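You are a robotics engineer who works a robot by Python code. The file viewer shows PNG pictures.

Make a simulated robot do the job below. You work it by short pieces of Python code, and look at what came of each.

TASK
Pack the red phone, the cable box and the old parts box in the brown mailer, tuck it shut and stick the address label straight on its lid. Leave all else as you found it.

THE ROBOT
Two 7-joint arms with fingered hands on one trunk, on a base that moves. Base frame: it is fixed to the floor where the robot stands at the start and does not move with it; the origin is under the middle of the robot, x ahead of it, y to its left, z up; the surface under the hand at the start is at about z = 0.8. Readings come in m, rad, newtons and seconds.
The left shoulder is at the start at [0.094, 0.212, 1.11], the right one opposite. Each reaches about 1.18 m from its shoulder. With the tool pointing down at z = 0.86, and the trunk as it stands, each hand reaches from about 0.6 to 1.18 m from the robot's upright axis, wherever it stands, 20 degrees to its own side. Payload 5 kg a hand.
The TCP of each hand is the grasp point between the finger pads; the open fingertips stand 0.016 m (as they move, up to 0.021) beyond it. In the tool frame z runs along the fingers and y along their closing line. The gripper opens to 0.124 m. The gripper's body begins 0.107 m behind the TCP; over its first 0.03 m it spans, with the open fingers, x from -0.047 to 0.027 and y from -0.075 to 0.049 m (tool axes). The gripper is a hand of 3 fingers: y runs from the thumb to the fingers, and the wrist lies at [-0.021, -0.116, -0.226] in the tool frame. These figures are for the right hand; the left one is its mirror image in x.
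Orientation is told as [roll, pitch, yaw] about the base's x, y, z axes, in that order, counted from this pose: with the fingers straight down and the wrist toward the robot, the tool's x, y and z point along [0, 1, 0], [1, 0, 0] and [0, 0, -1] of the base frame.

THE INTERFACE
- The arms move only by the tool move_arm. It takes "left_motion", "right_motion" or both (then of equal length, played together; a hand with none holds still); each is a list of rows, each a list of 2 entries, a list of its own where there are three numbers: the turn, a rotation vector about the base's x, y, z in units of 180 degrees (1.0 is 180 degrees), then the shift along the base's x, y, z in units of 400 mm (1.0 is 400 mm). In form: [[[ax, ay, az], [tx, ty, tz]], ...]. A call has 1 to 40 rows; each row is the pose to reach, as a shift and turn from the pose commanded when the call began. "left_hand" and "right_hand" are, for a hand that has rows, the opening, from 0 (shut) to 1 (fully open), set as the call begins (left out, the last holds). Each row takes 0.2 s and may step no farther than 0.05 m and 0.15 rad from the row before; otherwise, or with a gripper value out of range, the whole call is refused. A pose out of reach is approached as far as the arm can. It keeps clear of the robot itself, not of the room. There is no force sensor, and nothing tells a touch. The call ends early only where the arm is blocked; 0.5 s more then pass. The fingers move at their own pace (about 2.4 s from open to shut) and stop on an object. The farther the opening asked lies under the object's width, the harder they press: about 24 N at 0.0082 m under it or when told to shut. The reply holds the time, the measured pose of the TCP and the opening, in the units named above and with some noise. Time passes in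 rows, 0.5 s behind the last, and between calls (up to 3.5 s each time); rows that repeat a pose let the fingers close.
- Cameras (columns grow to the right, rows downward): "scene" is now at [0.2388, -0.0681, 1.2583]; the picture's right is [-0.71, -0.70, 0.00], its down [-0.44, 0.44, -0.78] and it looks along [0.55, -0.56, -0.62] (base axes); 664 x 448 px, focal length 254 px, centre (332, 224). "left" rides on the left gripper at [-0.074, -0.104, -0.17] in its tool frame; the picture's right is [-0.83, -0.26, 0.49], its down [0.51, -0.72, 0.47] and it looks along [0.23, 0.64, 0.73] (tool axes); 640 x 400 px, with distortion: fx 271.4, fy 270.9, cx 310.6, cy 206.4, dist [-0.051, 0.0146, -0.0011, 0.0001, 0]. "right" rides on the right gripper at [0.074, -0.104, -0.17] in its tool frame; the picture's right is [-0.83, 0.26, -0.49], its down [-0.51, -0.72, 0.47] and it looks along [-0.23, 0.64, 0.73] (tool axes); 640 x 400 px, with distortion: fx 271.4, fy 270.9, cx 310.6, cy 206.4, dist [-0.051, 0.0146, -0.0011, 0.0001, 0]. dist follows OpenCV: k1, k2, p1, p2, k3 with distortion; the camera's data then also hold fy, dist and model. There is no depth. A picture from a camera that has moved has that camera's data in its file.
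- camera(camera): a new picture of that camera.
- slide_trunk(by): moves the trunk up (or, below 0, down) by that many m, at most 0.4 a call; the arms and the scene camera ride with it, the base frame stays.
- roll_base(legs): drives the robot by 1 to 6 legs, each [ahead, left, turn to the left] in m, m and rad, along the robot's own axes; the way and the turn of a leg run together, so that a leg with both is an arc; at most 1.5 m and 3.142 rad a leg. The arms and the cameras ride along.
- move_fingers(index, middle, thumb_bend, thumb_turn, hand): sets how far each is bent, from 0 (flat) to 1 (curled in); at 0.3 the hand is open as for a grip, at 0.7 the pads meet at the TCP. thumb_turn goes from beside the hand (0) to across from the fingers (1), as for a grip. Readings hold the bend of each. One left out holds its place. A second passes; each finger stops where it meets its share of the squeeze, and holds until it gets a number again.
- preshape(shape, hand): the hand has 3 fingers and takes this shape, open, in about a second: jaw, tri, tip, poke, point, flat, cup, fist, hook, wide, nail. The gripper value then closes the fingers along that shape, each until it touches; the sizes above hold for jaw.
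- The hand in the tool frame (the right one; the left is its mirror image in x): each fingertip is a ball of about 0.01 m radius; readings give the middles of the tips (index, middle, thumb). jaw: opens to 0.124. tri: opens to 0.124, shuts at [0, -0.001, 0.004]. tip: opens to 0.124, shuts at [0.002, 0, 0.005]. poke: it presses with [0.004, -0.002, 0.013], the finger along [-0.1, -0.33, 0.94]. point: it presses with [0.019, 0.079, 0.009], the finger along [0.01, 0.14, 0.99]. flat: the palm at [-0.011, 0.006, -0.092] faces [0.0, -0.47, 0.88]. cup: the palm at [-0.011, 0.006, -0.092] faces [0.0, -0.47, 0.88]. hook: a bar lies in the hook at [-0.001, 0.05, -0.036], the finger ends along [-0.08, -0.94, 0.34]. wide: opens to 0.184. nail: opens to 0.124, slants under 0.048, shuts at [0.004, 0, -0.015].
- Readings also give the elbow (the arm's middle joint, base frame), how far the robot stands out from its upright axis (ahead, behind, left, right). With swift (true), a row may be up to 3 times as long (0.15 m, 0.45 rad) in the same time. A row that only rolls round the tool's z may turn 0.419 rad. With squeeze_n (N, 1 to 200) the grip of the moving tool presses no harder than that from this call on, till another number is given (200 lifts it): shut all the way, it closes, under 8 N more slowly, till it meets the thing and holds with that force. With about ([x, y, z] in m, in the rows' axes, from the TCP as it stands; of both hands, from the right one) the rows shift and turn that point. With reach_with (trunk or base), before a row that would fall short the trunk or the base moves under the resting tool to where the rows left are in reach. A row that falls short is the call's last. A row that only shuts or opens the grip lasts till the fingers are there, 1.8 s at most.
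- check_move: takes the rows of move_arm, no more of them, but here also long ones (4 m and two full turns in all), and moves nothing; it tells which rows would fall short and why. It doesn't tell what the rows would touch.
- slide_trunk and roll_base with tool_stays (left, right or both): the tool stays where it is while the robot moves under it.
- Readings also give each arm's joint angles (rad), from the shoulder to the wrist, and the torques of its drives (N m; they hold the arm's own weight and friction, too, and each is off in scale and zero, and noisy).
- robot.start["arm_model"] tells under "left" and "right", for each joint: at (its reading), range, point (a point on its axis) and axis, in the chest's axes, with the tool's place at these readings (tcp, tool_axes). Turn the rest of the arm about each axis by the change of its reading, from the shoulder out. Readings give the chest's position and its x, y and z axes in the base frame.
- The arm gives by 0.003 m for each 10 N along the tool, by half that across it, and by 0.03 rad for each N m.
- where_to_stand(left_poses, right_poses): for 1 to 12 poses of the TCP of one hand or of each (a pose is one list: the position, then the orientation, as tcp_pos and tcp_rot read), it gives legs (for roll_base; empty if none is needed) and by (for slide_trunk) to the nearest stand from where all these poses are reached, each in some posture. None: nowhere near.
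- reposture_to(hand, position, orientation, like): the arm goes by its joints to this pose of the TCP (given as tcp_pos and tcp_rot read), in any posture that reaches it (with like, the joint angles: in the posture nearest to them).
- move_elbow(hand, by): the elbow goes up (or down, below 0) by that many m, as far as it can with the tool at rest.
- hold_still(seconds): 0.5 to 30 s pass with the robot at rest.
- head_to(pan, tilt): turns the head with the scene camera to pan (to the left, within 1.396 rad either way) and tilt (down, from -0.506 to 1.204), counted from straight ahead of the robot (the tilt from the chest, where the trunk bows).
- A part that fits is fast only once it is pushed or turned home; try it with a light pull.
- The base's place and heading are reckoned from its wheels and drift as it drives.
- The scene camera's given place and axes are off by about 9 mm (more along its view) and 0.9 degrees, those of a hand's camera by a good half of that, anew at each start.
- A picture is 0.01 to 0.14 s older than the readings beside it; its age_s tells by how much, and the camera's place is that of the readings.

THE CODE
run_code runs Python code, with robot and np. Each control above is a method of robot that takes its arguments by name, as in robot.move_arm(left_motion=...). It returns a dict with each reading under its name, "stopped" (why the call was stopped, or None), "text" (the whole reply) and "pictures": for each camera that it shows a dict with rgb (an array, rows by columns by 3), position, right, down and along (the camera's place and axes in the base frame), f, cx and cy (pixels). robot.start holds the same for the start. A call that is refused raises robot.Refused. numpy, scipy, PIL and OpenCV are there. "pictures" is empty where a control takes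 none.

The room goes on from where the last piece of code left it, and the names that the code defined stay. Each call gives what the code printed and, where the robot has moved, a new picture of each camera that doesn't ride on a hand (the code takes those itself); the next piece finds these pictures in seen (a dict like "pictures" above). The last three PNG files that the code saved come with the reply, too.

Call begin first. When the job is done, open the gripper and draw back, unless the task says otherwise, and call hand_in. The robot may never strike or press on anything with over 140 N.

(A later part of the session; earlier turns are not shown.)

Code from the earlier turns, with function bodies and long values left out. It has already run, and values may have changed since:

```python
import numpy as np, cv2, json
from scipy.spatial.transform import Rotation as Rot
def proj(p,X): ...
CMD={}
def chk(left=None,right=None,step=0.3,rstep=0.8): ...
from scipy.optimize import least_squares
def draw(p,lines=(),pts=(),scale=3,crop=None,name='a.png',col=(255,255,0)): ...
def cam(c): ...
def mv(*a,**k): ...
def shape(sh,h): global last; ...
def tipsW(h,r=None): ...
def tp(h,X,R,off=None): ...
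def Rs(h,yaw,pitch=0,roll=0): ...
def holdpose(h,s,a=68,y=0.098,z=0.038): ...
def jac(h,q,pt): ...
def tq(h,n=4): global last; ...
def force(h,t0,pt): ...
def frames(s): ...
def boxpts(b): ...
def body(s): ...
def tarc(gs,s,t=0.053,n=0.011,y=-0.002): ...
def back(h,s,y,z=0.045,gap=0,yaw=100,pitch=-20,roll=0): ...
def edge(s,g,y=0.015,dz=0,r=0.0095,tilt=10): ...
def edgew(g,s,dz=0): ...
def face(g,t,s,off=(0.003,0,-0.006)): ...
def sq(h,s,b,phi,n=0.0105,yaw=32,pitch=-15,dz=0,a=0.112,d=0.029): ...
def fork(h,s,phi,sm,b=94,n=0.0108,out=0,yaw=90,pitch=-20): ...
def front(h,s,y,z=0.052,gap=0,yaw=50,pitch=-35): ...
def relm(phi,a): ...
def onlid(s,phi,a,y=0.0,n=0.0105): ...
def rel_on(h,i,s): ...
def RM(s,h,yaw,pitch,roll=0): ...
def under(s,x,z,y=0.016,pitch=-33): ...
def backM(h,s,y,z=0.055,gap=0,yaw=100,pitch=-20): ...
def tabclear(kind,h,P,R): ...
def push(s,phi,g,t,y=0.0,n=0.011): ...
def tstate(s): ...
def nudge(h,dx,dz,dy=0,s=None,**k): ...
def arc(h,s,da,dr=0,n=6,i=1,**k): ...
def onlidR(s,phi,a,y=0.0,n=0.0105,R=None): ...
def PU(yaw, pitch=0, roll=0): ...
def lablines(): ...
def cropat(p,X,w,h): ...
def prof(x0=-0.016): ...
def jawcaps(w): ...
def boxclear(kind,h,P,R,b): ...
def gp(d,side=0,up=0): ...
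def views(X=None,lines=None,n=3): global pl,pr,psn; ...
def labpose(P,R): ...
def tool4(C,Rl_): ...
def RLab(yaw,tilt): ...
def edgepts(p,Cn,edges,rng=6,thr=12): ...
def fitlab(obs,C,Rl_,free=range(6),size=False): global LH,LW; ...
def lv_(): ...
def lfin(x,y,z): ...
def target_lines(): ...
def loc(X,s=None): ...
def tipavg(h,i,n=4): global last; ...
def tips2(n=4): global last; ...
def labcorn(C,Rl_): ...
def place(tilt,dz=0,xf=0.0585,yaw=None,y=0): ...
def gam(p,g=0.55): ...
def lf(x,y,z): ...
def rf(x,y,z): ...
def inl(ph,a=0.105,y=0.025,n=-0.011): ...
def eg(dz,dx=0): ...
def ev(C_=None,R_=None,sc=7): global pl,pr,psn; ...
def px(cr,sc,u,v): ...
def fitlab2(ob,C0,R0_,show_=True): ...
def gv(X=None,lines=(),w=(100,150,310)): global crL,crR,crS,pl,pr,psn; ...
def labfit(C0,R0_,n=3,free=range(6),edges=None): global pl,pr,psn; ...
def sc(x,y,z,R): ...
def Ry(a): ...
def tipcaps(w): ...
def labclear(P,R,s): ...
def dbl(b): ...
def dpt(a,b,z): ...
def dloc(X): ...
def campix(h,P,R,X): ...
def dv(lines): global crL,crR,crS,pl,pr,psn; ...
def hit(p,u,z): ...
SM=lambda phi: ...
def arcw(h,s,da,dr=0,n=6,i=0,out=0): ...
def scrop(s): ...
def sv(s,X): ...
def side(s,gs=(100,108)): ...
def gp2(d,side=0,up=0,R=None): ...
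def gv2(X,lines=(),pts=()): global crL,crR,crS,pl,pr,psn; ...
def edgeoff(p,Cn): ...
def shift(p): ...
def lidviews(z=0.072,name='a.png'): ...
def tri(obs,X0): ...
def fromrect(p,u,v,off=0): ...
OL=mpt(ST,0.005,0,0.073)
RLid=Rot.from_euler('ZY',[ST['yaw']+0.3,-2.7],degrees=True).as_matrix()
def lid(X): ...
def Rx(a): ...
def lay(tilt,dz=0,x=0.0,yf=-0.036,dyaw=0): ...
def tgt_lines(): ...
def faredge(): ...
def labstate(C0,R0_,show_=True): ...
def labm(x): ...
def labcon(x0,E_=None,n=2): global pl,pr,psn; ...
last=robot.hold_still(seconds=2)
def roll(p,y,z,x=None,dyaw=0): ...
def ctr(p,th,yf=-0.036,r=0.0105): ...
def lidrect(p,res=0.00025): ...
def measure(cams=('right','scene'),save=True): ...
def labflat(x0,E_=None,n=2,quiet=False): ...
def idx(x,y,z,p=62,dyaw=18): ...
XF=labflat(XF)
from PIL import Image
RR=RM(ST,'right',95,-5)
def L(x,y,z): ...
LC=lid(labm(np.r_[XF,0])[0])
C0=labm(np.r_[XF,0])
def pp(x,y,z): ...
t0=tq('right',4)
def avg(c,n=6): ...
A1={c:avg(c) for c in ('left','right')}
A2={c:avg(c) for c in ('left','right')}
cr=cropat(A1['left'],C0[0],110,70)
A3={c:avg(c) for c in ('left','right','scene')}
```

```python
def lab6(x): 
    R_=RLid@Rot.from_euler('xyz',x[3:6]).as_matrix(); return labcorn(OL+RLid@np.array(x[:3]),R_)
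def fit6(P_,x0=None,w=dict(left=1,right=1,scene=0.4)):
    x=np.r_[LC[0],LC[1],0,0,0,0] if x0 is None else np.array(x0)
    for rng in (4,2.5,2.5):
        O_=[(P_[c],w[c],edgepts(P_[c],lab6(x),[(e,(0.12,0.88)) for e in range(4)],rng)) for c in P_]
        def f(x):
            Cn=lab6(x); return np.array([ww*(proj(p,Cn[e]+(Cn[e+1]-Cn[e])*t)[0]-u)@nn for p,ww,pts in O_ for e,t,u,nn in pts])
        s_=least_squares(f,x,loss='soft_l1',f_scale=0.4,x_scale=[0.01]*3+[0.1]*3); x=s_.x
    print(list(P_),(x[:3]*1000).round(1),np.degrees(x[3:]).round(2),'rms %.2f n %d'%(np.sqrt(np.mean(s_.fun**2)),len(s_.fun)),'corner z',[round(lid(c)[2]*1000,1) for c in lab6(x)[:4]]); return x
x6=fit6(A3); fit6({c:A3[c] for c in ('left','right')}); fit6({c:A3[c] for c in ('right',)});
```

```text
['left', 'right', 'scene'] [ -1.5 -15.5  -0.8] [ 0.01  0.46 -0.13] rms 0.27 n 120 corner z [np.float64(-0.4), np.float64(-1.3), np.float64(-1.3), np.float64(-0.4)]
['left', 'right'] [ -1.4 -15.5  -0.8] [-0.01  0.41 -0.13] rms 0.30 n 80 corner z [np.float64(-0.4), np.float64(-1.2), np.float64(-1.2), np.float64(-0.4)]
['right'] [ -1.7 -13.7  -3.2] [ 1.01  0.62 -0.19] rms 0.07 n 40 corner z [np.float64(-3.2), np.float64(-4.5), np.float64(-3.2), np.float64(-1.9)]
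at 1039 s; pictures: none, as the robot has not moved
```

```python
print(np.array([lid(c) for c in lab6(x6)]))
mv(right=[pp(-0.001,-0.068,0.06),pp(-0.001,-0.068,0.012)],step=0.012,quiet=True)
mv(right=pp(-0.001,-0.068,0.010),step=0.001,quiet=True)
t0=tq('right',4)
for z in (0.008,0.007,0.006,0.005):
    mv(right=pp(-0.001,-0.068,z),step=0.001,quiet=True)
    print(z,lid(tipsW('right')[0]),end=' ')
    F=force('right',t0,tipsW('right')[0])
    if F[2]<-0.9: break
zc=z
B0=avg('left')
draw(gam(B0,0.7),[lab6(x6)],(),scale=10,crop=cr,name='a.png')
```

```text
[[-0.0596 -0.0536 -0.0004]
 [ 0.0564 -0.0539 -0.0013]
 [ 0.0566  0.0226 -0.0013]
 [-0.0594  0.0229 -0.0004]
 [-0.0596 -0.0536 -0.0004]]
0.008 [-0.001  -0.0686  0.0086] dtau [-0.2  0.2 -0.1  0.2 -0.   0.  -0. ] F [-0.3 -0.1 -0.3]
0.007 [-0.0002 -0.0683  0.0068] dtau [-0.6  0.1 -0.4 -0.3 -0.1  0.1 -0. ] F [ 0.4  0.  -0.9]
at 1051 s; pictures: scene, a.png
```

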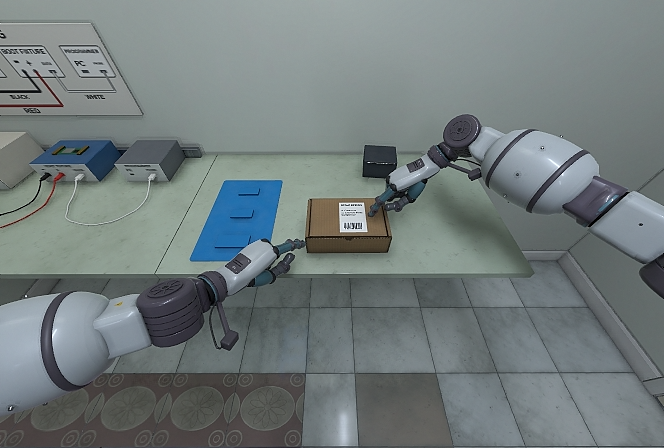

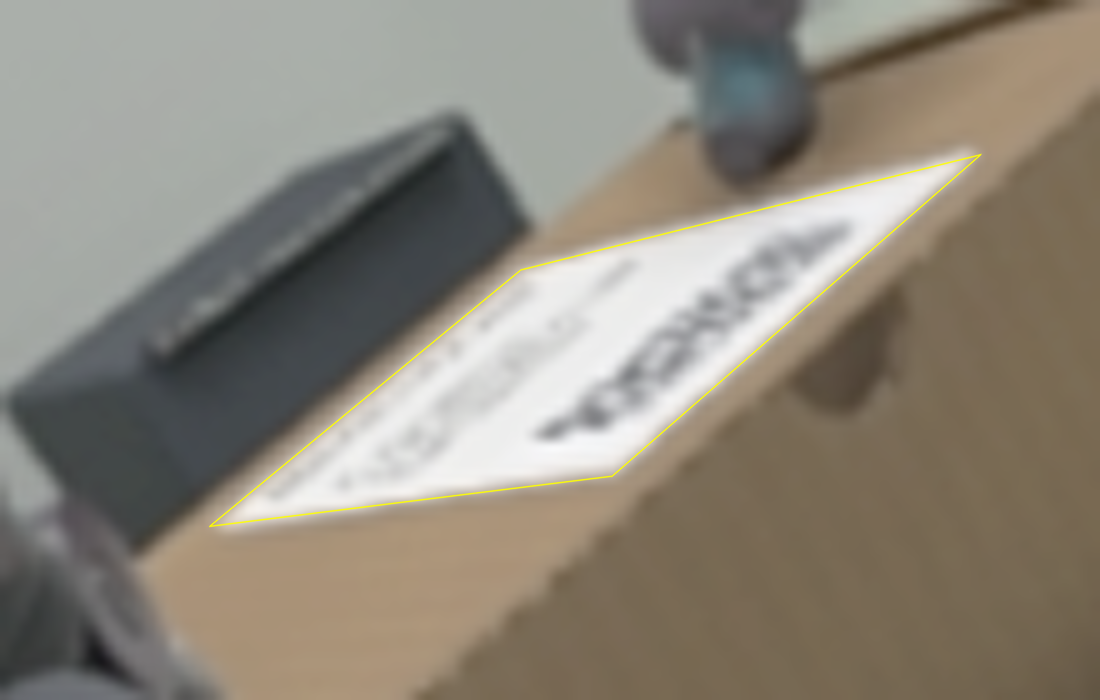

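```python
def lshift(p0,p1):
    # image shift of the label's barcode end and of the mailer's notch in the fixed left camera
    out=[]
    for X in (L(-0.04,-0.015,0),L(-0.088,0.0,0.003)):
        u=proj(p0,X)[0].round().astype(int); r=12
        a=p0['rgb'][u[1]-r:u[1]+r,u[0]-r:u[0]+r].mean(2).astype(np.float32); b=p1['rgb'][u[1]-r:u[1]+r,u[0]-r:u[0]+r].mean(2).astype(np.float32)
        W=np.eye(2,3,dtype=np.float32)
        try: cv2.findTransformECC(a,b,W,cv2.MOTION_TRANSLATION); out.append(W[:,2].round(2))
        except Exception as e: out.append(None)
    return out
for y in (-0.063,-0.060,-0.057,-0.054,-0.051,-0.048):
    mv(right=pp(-0.001,y,zc),step=0.001,quiet=True)
    print(y,lid(tipsW('right')[0]),end=' ')
    F=force('right',t0,tipsW('right')[0])
    B1=avg('left',3); print(lshift(B0,B1))
    if np.linalg.norm(F)>4: break
draw(gam(B1,0.7),[lab6(x6)],(),scale=10,crop=cr,name='a.png')
p=cam('right'); draw(gam(p,0.7),[lab6(x6)],(),scale=5,crop=cropat(p,C0[0],220,180),name='c.png')
```

```text
-0.063 [-0.0004 -0.0623  0.0059] dtau [-0.3  0.  -0.5  0.3 -0.1  0.1 -0. ] F [-0.5 -0.1  0. ]
[array([-0.12,  0.08], dtype=float32), array([-0.03, -0.  ], dtype=float32)]
-0.06 [-0.0007 -0.0613  0.0073] dtau [-0.2  0.4 -0.1  0.4 -0.   0.  -0. ] F [-0.7 -0.3 -0.1]
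[array([-0.25,  0.23], dtype=float32), array([ 0.18, -0.21], dtype=float32)]
-0.057 [-0.0006 -0.0576  0.0094] dtau [-0.3  0.1 -0.5  0.2 -0.1  0.1 -0. ] F [-0.2  0.  -0.5]
[array([-0.41,  0.46], dtype=float32), array([-0.39,  0.28], dtype=float32)]
-0.054 [-0.0004 -0.0554  0.0077] dtau [-0.4 -0.3 -0.8  0.5 -0.1  0.1  0. ] F [-0.3  0.7 -1. ]
[array([-1.13,  1.02], dtype=float32), array([-0.31,  0.21], dtype=float32)]
-0.051 [-0.0008 -0.0519  0.0081] dtau [-0.4 -0.1 -0.7  0.6 -0.2  0.1 -0. ] F [-0.2  0.3 -0.3]
[array([-2.49,  2.28], dtype=float32), array([-0.22,  0.15], dtype=float32)]
-0.048 [-0.0016 -0.0483  0.0064] dtau [-0.5 -0.5 -0.9  0.2 -0.2  0.  -0. ] F [-0.2  0.7 -0.9]
[array([-4.12,  3.59], dtype=float32), array([-0.05,  0.04], dtype=float32)]
at 1069 s; pictures: scene, a.png, c.png
```

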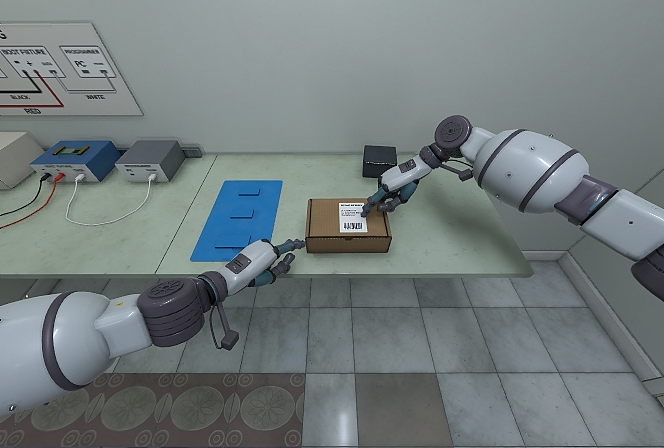

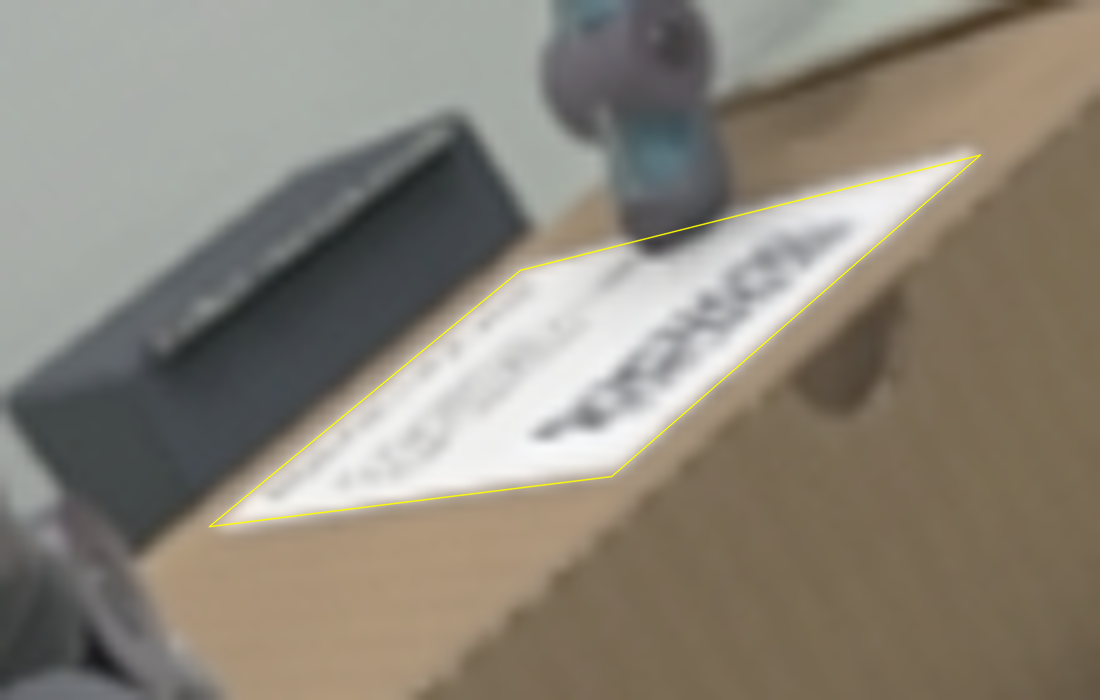

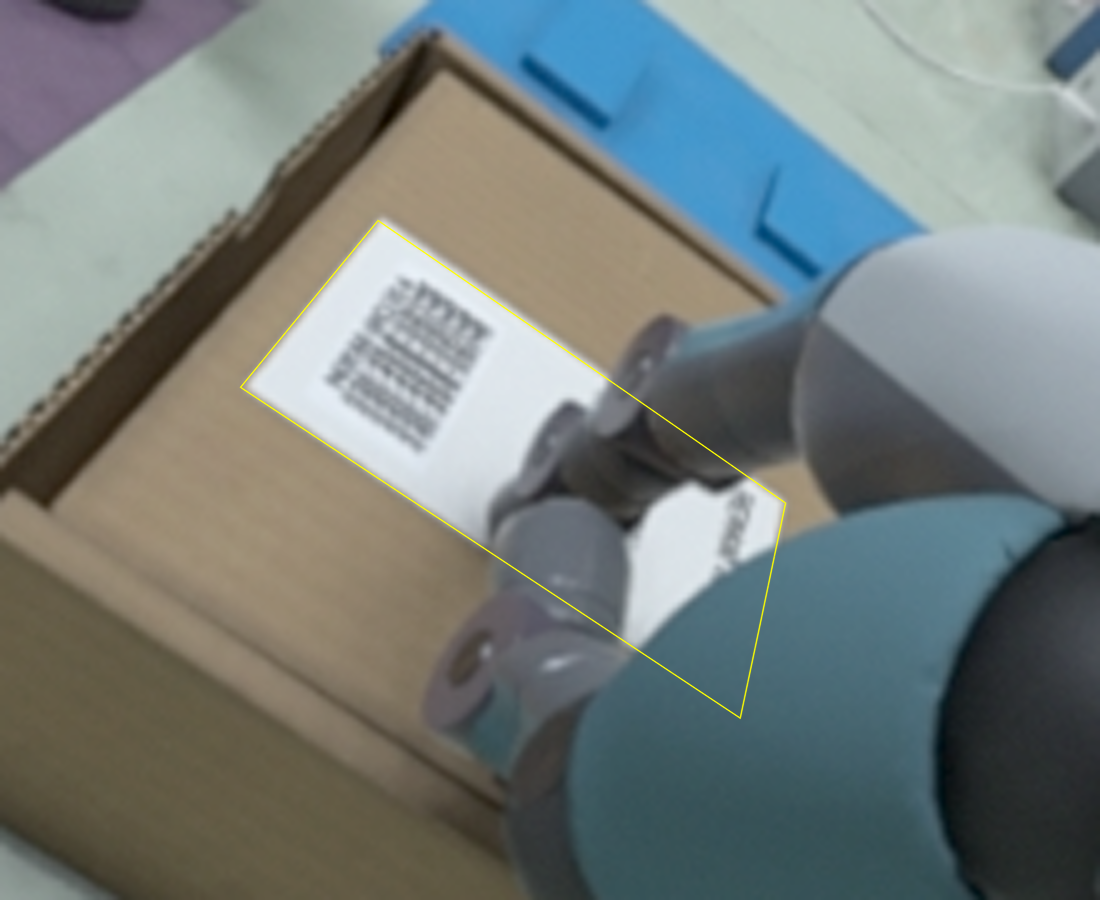

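```python
mv(right=[pp(-0.001,-0.048,0.018),pp(LC[0],LC[1],0.018),pp(LC[0],LC[1],0.011)],step=0.004,quiet=True)
t0=tq('right',3)
for z in (0.006,0.004,0.002,0.001,0.0,-0.001,-0.002):
    mv(right=pp(LC[0],LC[1],z),step=0.001,quiet=True)
    print(z,lid(tipsW('right')[0]),end=' ')
    F=force('right',t0,tipsW('right')[0])
    if F[2]<-7.5: break
zp=z
B1=avg('left',3)
draw(gam(B1,0.7),[lab6(x6)],(),scale=10,crop=cr,name='a.png')
p=cam('right'); draw(gam(p,0.7),[lab6(x6)],(),scale=5,crop=cropat(p,C0[0],220,180),name='c.png')
mv(right=pp(LC[0],LC[1],0.018),step=0.002,quiet=True)
B2=avg('left',3)
draw(gam(B2,0.7),[lab6(x6)],(),scale=10,crop=cr,name='b.png')
```

```text
0.006 [-0.0022 -0.0147  0.0069] dtau [-1.2 -0.5 -1.4 -0.3 -0.2 -0.1 -0.1] F [ 0.1  0.6 -1.7]
0.004 [-0.0014 -0.0153  0.0044] dtau [-2.2  0.1 -2.  -1.7 -0.6 -0.1 -0.1] F [ 1.2  0.2 -3.9]
0.002 [-0.0013 -0.0148  0.0054] dtau [-3.2 -0.1 -3.4 -2.4 -1.  -0.1 -0.2] F [ 1.   0.1 -5.1]
0.001 [-0.0006 -0.0147  0.0067] dtau [-3.7  0.5 -4.  -2.5 -1.2 -0.2 -0.2] F [ 4.1  0.7 -8.1]
at 1087 s; pictures: scene, a.png, c.png, b.png
```

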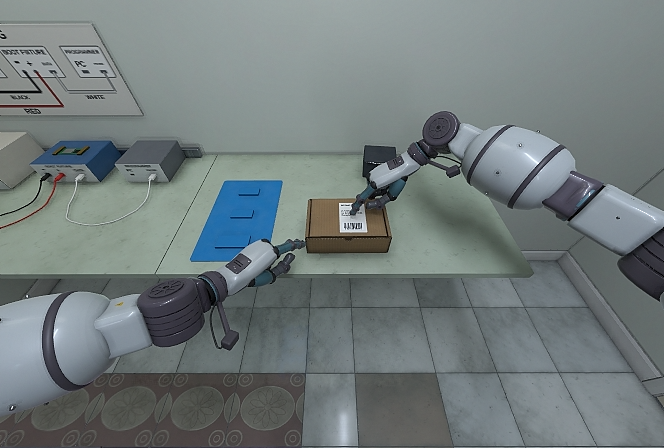

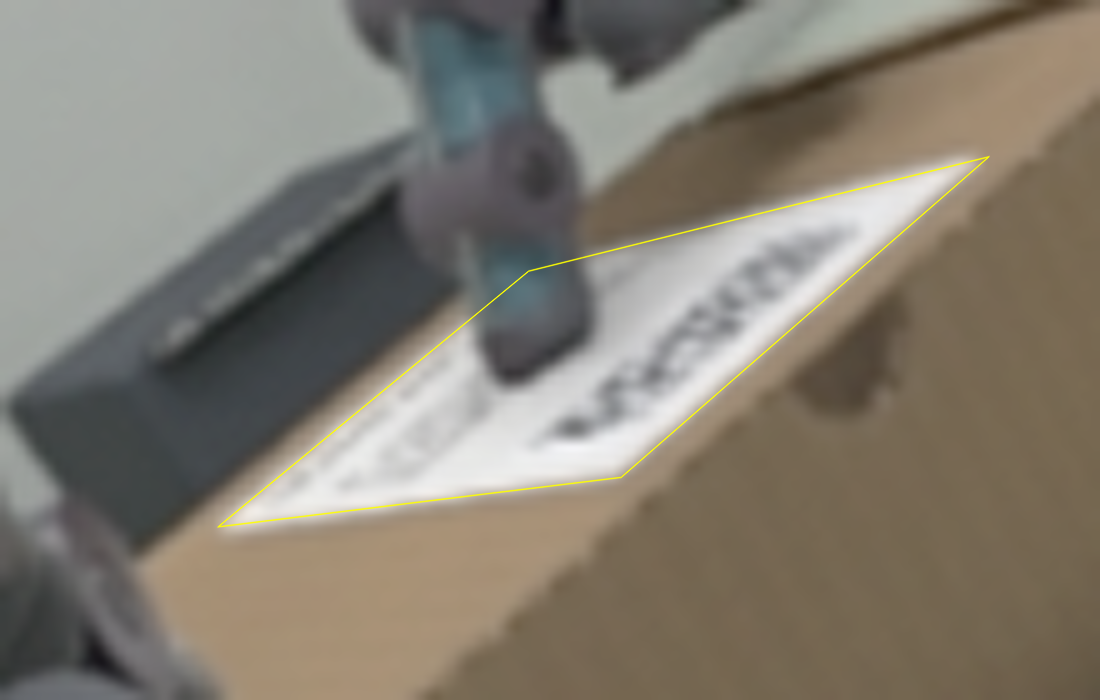

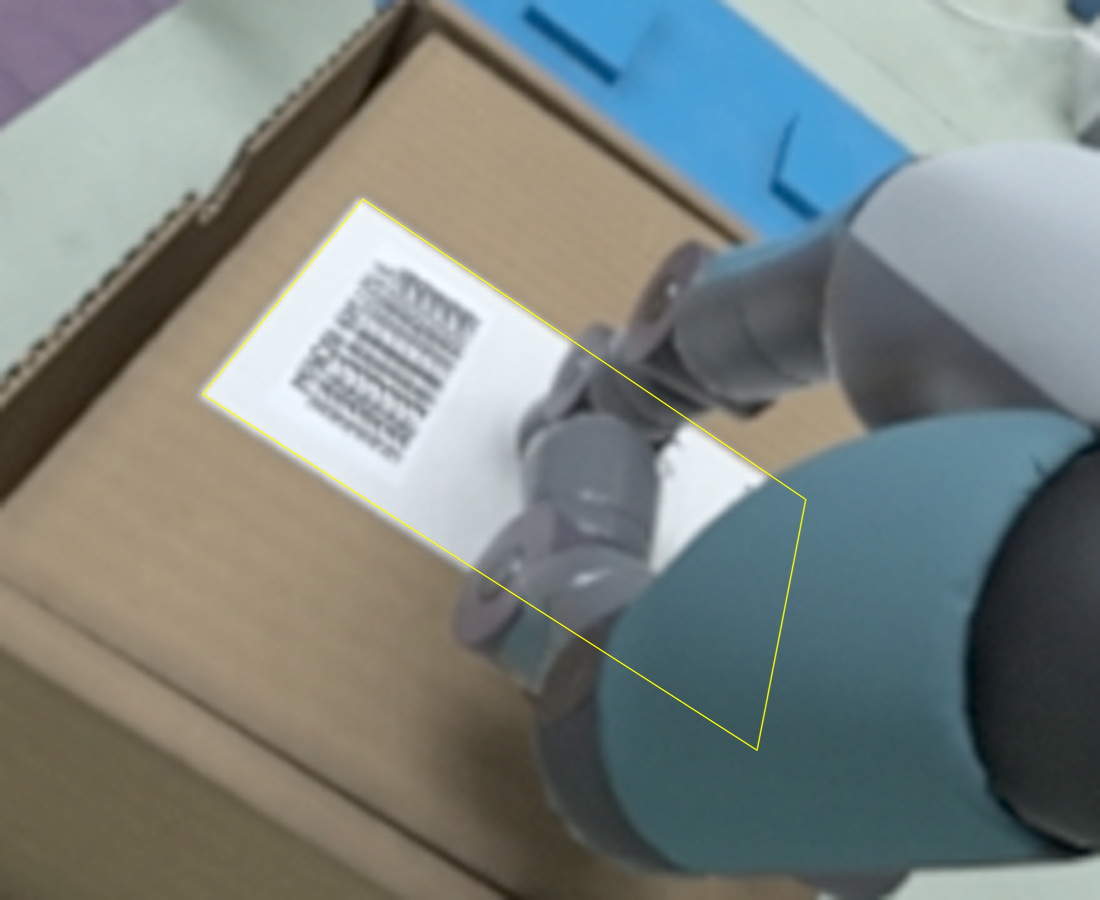

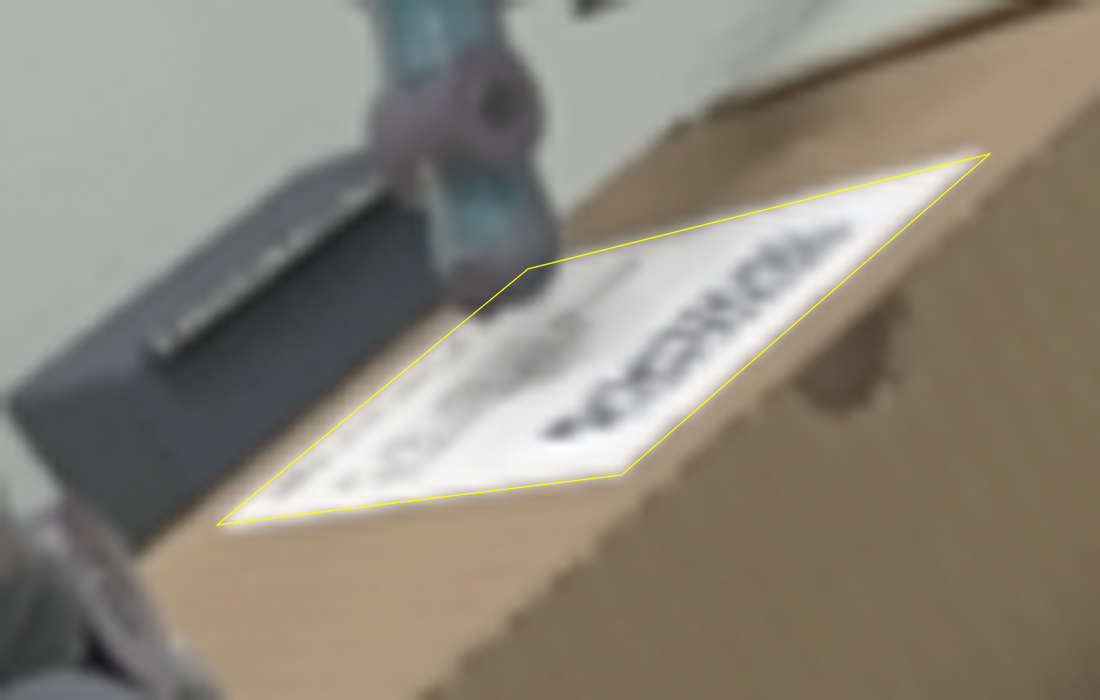

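```python
cx,cy=x6[0],x6[1]
for dx,dy in ((0.043,0.0),(-0.043,0.0),(0,0.026),(0,-0.026),(0.045,0.026),(0.045,-0.026),(-0.045,-0.026),(-0.045,0.026)):
    x,y=cx+dx,cy+dy
    mv(right=[pp(x,y,0.018),pp(x,y,0.011)],step=0.01,quiet=True)
    t0=tq('right',2)
    mv(right=pp(x,y,0.0022),step=0.0015,quiet=True)
    print((dx,dy),lid(tipsW('right')[0]),end=' ')
    F=force('right',t0,tipsW('right')[0])
    mv(right=pp(x,y,0.018),step=0.003,quiet=True)
    if last['stopped'] or F[2]>-2: print('odd',last['stopped']); break
mv(right=[pp(x,y,0.06),pp(0.06,0.0,0.09)],step=0.015,quiet=True)
A4={c:avg(c) for c in ('left','right','scene')}
x6b=fit6(A4)
draw(gam(A4['left'],0.7),[lab6(x6)],(),scale=10,crop=cr,name='a.png')
draw(gam(A4['scene'],0.7),[lab6(x6)],(),scale=10,crop=cropat(A4['scene'],C0[0],100,80),name='b.png')
draw(gam(A4['right'],0.7),[lab6(x6)],(),scale=5,crop=cropat(A4['right'],C0[0],220,180),name='c.png')
```

```text
(0.043, 0.0) [ 0.0418 -0.0162  0.0046] dtau [-2.  -0.  -2.1 -1.3 -0.8  0.  -0. ] F [-0.8 -0.3 -2.9]
(-0.043, 0.0) [-0.0458 -0.0159  0.0068] dtau [-3.2  0.4 -3.6 -0.9 -0.9 -0.2 -0. ] F [-0.6 -0.8 -5.3]
(0, 0.026) [-0.0022  0.0116  0.0069] dtau [-3.6 -0.2 -3.9 -0.9 -0.8 -0.3 -0.2] F [ 0.8  2.  -7.7]
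(0, -0.026) [-0.001  -0.0418  0.0057] dtau [-3.9  0.1 -3.1 -0.7 -0.7 -0.1 -0.2] F [-2.5 -0.4 -3.5]
(0.045, 0.026) [0.0439 0.0095 0.0059] dtau [-2.2  0.2 -2.7 -1.  -0.6 -0.2 -0.1] F [ 0.8 -0.1 -4.1]
(0.045, -0.026) [ 0.0433 -0.0401  0.0068] dtau [-2.4 -0.3 -2.6 -1.3 -0.6 -0.1 -0.1] F [ 3.5  0.8 -4.7]
(-0.045, -0.026) [-0.046  -0.0402  0.0074] dtau [-3.1 -0.2 -3.6 -0.6 -0.7 -0.1 -0.1] F [-1.7 -0.6 -4.4]
(-0.045, 0.026) [-0.0451  0.0103  0.0057] dtau [-3.7 -0.4 -4.1 -0.4 -0.7 -0.2 -0.1] F [ 0.1  1.8 -7.4]
['left', 'right', 'scene'] [ -1.2 -15.3  -0.6] [-0.06  0.57 -0.18] rms 0.26 n 120 corner z [np.float64(0.0), np.float64(-1.1), np.float64(-1.2), np.float64(-0.1)]
at 1155 s; pictures: scene, a.png, b.png, c.png
```

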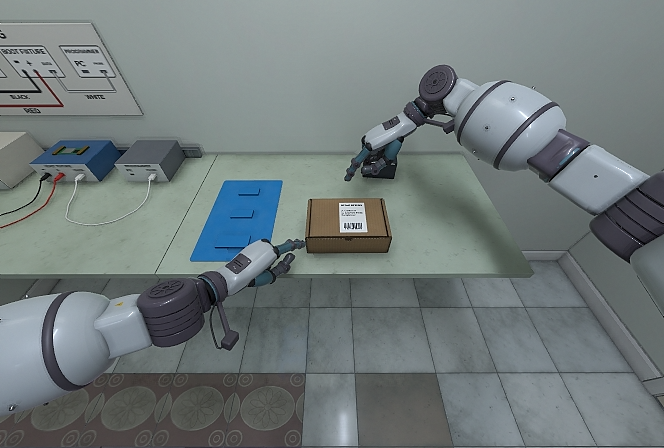

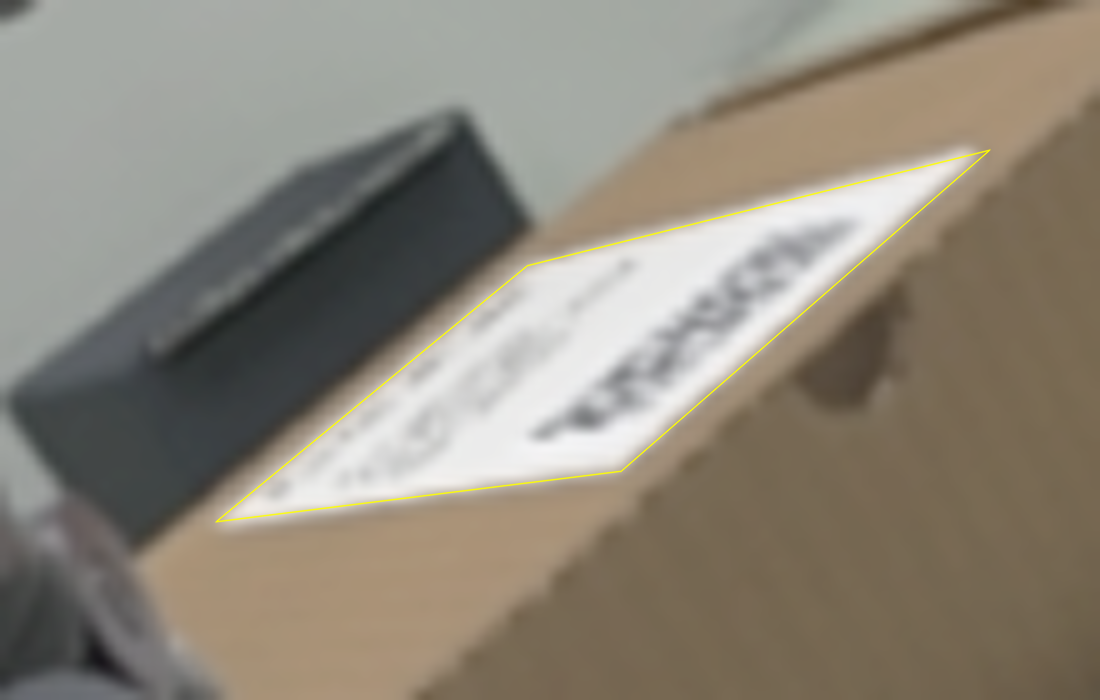

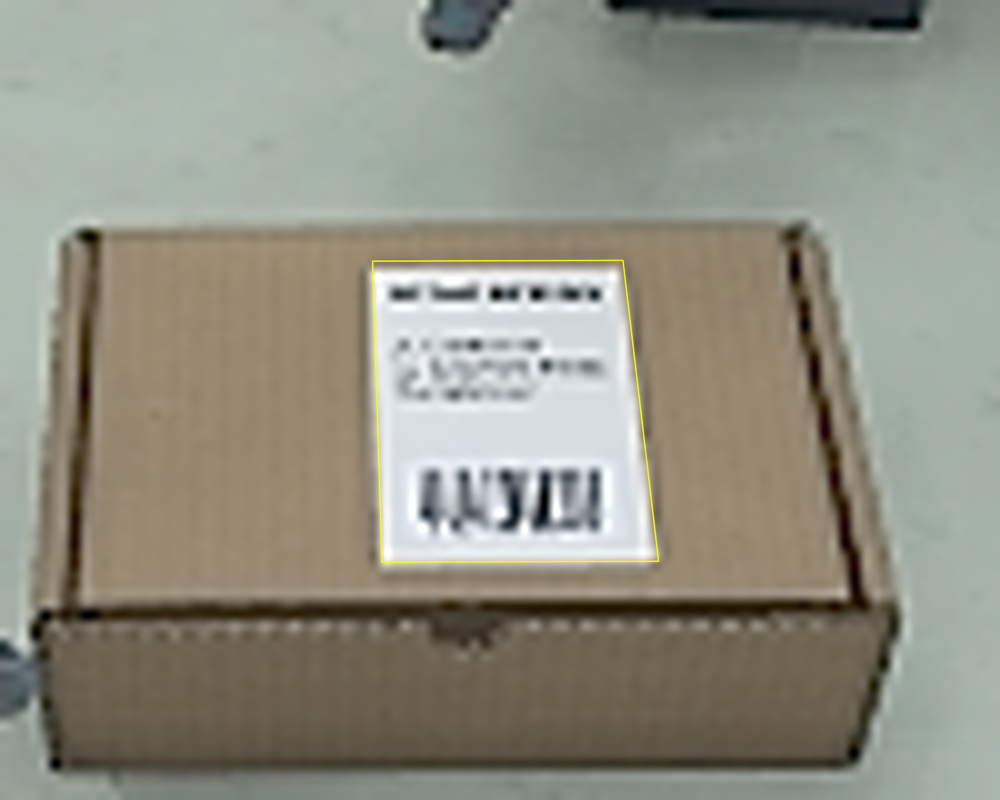

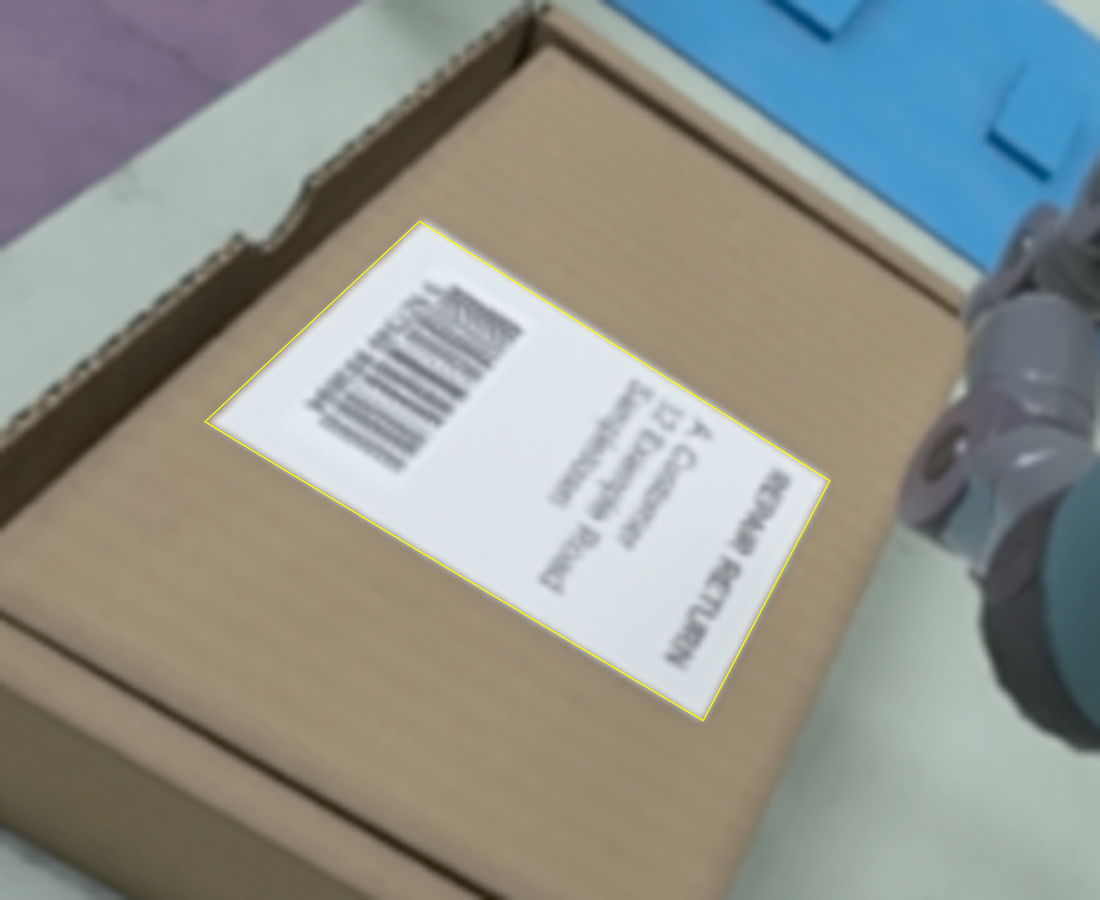

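```python
mv(right=pp(0.0,0.0,0.11),step=0.015,quiet=True)
shape('jaw','right')
mv(right=idx(-0.044,0.042,0.09),step=0.015,rstep=0.1,rh=0.3,squeeze_n=9,quiet=True)
last=robot.move_fingers(hand='right',index=0.7,middle=0.7,thumb_bend=0.2)
last=robot.hold_still(seconds=1.0)
print([lid(t) for t in tipsW('right')])
```

```text
[array([-0.0453,  0.043 ,  0.0896]), array([-0.0223,  0.0508,  0.0893]), array([-0.0016, -0.0204,  0.136 ])]
at 1162 s; pictures: scene
```

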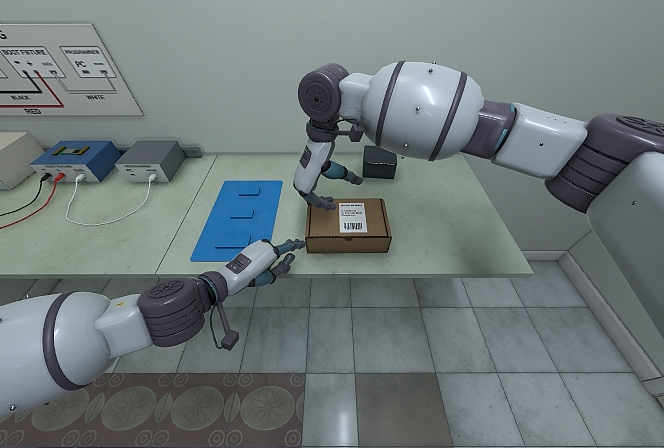

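```python
mv(right=[idx(-0.044,0.038,0.03),idx(-0.044,0.038,0.013)],step=0.008,quiet=True)
mv(right=idx(-0.044,0.037,0.011),step=0.001,quiet=True)
t0=tq('right',3)
XF=labflat(XF)
mv(right=idx(-0.044,0.035,0.0085),step=0.001,quiet=True)
for y in (0.032,0.029,0.026,0.023,0.020):
    mv(right=idx(-0.044,y,0.0085),step=0.001,quiet=True)
    print(y,lid(tipsW('right')[0]),end=' ')
    F=force('right',t0,tipsW('right')[0])
    XF=labflat(XF)
    if np.degrees(XF[2])>1.2 or np.linalg.norm(F)>5: break
gv2(C0[0],lines=[lab6(x6)])
```

```text
label centre [-0.001  -0.0153] yaw [0.15 0.17] rms 0.44 n 29
0.032 [-0.0441  0.0321  0.0101] dtau [-2.2  0.3 -1.6 -0.3  0.   0.1 -0. ] F [ 0.3 -0.4 -3.3]
label centre [-0.0016 -0.0149] yaw [-0.07 -0.14] rms 0.13 n 28
0.029 [-0.0443  0.0287  0.0102] dtau [-2.4  0.1 -1.8 -0.5 -0.   0.  -0. ] F [ 0.4  0.1 -4.4]
label centre [-0.0012 -0.0143] yaw [0.03 0.03] rms 0.14 n 25
0.026 [-0.0439  0.0242  0.0089] dtau [-1.9  0.2 -1.2 -0.3  0.   0.1 -0. ] F [-0.7 -0.6 -2.5]
label centre [-0.002  -0.0141] yaw [0.25 0.21] rms 0.11 n 26
0.023 [-0.0438  0.0237  0.0094] dtau [-1.7  0.5 -1.3 -0.1 -0.   0.   0. ] F [-0.9 -0.6 -2.1]
label centre [ 0.0002 -0.015 ] yaw [0.22 0.25] rms 0.23 n 26
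0.02 [-0.0447  0.0212  0.0104] dtau [-2.1  0.2 -1.9 -0.7 -0.   0.1 -0.1] F [-0.  -0.2 -4.1]
label centre [-0.0003 -0.0154] yaw [0.13 0.16] rms 0.30 n 25
at 1184 s; pictures: scene, a.png, b.png, c.png
```

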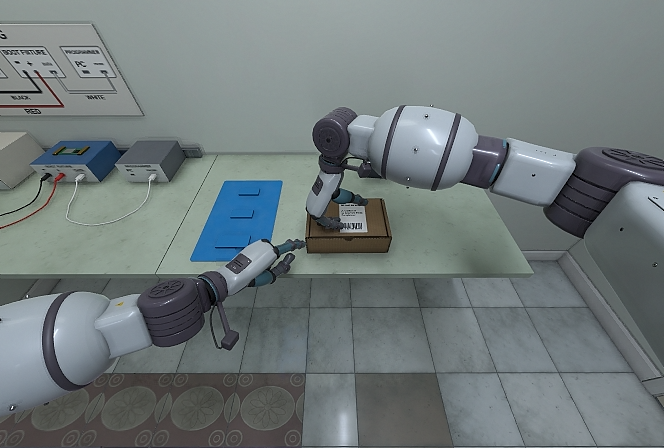

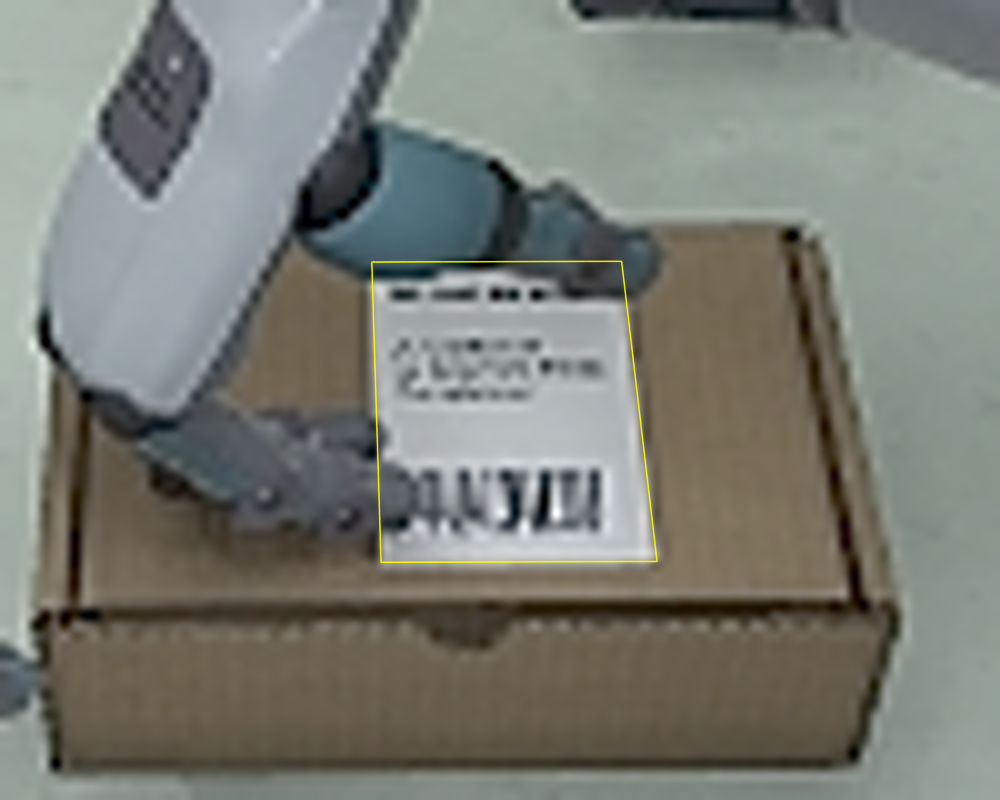

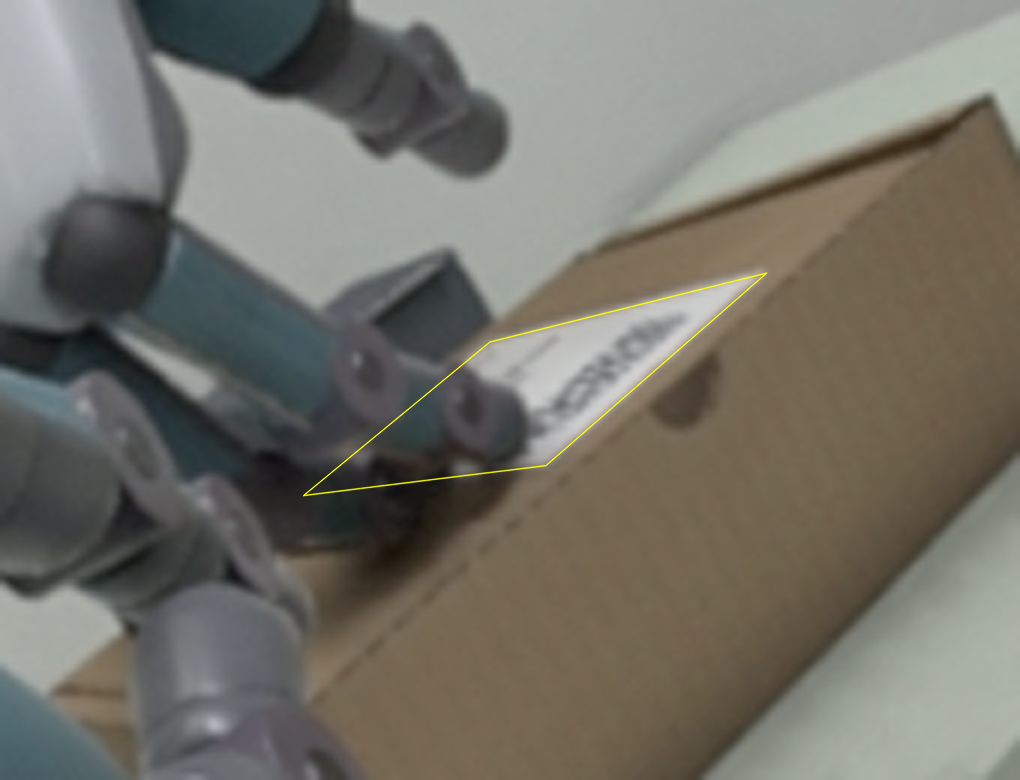

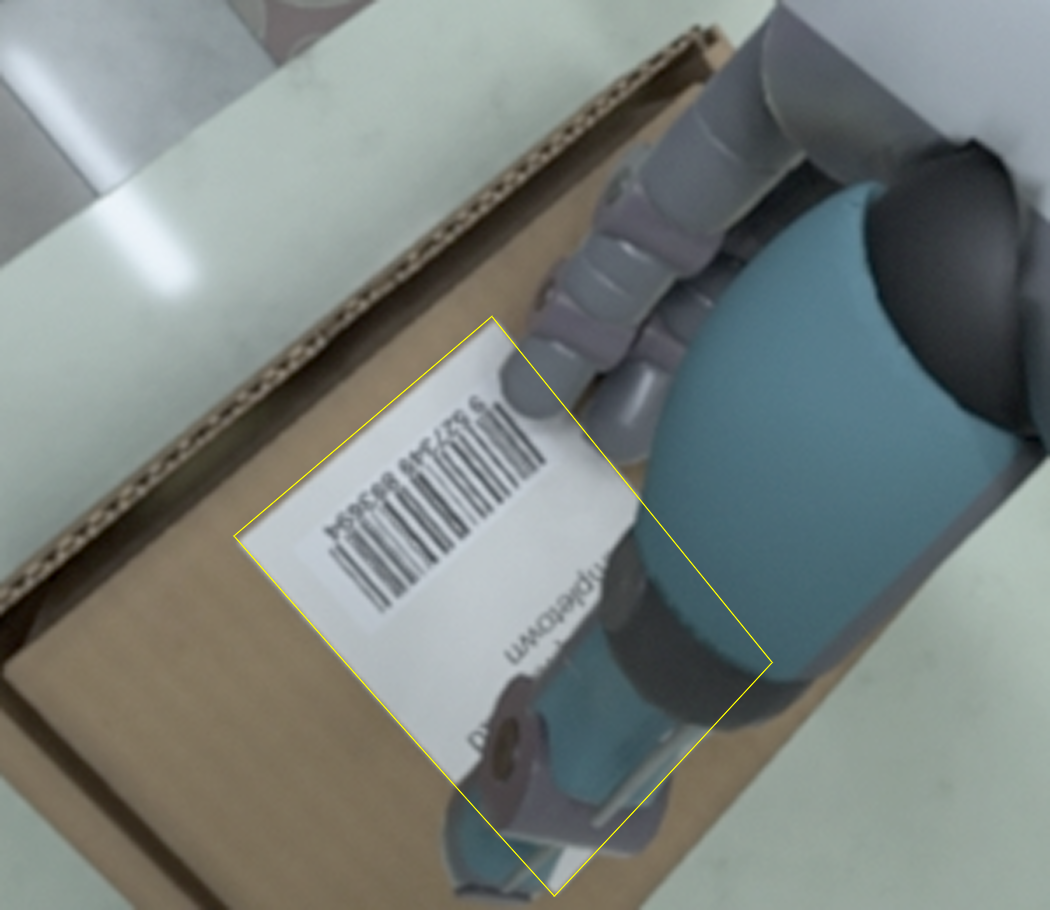

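```python
mv(right=[idx(-0.044,0.020,0.02)],step=0.002,quiet=True)
mv(right=[idx(-0.044,0.020,0.13)],step=0.015,quiet=True)
shape('jaw','right')
Pl,Rl=CMD['left']
tl=(np.array([0.47,0.20,0.97]),Rl)
tr=(np.array([0.66,-0.25,1.05]),RR)
chk(left=tl,right=tr)
print(robot.start.keys())
```

```text
left hand would fall short: row 1 (row 1: joint 4 at its end (1 is at the shoulder); short by 0.068 m and 0.0 rad; the last pose is in reach with the trunk moved by 0.05 m; with reach_with the robot looks for a place from which the rows are in reach)
left fingertips at the last pose, as now bent (base frame): [[0.308, -0.566, 1.007], [0.257, -0.464, 1.025], [0.269, -0.532, 1.016]]
right fingertips at the last pose, as now bent (base frame): [[0.347, -0.926, 1.05], [0.371, -0.93, 1.05], [0.336, -1.048, 1.041]]
dict_keys(['stopped', 'text', 'time_s', 'left_tcp_pos', 'left_tcp_rot', 'left_gripper_width', 'left_shape', 'left_bend', 'left_fingertips', 'left_joint angles', 'left_joint torques', 'left_elbow', 'right_tcp_pos', 'right_tcp_rot', 'right_gripper_width', 'right_shape', 'right_bend', 'right_fingertips', 'right_joint angles', 'right_joint torques', 'right_elbow', 'trunk travel left (down, up)', 'robot x, y, heading', 'stands out', 'chest position', 'chest axes', 'head pan, tilt', 'pictures', 'arm_model'])
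at 1188 s; pictures: scene
```

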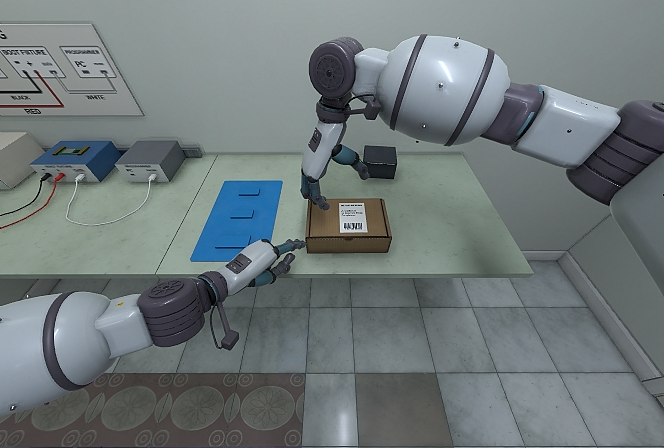

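```python
print(last['left_joint angles'])
l1=(np.array([0.545,0.17,0.93]),Rl); l2=(np.array([0.58,0.32,1.02]),Rs('left',25,-20))
r=chk(left=[l1,l2])
r=chk(right=tr)
```

```text
[0.958, 1.182, -1.18, 2.361, -0.166, -0.623, 1.232]
every row is in reach
left fingertips at the last pose, as now bent (base frame): [[0.456, -0.477, 1.046], [0.396, -0.384, 1.081], [0.415, -0.448, 1.063]]
every row is in reach
right fingertips at the last pose, as now bent (base frame): [[0.349, -0.916, 1.052], [0.373, -0.919, 1.051], [0.335, -1.056, 1.041]]
at 1188 s; pictures: scene
```

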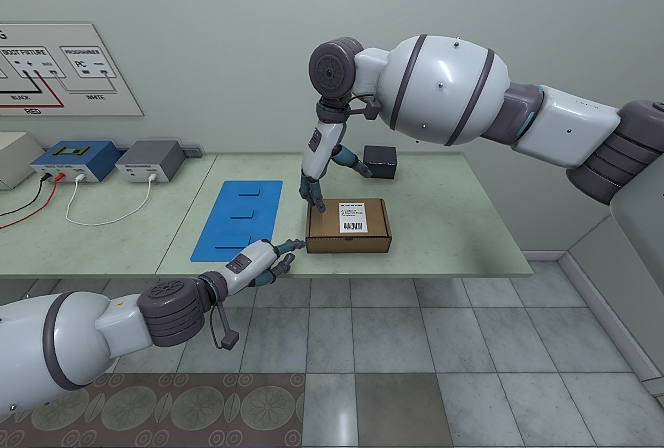

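```python
mv(right=tr,step=0.02,rstep=0.1,rh=1.0,squeeze_n=200)
mv(left=[l1,l2],step=0.02,rstep=0.1)
shape('jaw','left')
mv(left=l2,lh=1.0,hold=3,quiet=True)
last=robot.hold_still(seconds=5)
print(last['left_gripper_width'],last['right_gripper_width'])
E={c:avg(c) for c in ('left','right','scene')}
S0=robot.start['pictures']; print(S0.keys())
Image.fromarray(S0['scene']['rgb']).resize((1328,896),Image.BICUBIC).save('a.png')
Image.fromarray(E['scene']['rgb']).resize((1328,896),Image.BICUBIC).save('b.png')
Image.fromarray(E['right']['rgb']).resize((1280,800),Image.BICUBIC).save('c.png')
```

```text
right pos [ 0.6607 -0.2496  1.0488] rpy [-0.1 -5.  95.7] w 0.1167 err [ 0.0007  0.0004 -0.0012] rerr [ 0.  -0.1  0.2] j [1.66, 1.054, -1.126, 1.735, 2.059, -1.353, -1.051] elb [ 0.3227 -0.6121  1.1949]
t 1191.5 stopped None
left pos [0.5819 0.3194 1.0184] rpy [ -0.  -20.2 -25.2] w 0.0 err [ 0.0019 -0.0006 -0.0016] rerr [-0.1 -0.2 -0.2] j [1.211, 1.618, -1.009, 2.353, 0.845, -0.482, 0.707] elb [0.0811 0.6888 1.2764]
t 1194.5 stopped None
0.1163 0.1167
dict_keys(['scene', 'right', 'left'])
at 1203 s; pictures: scene, a.png, b.png, c.png
```

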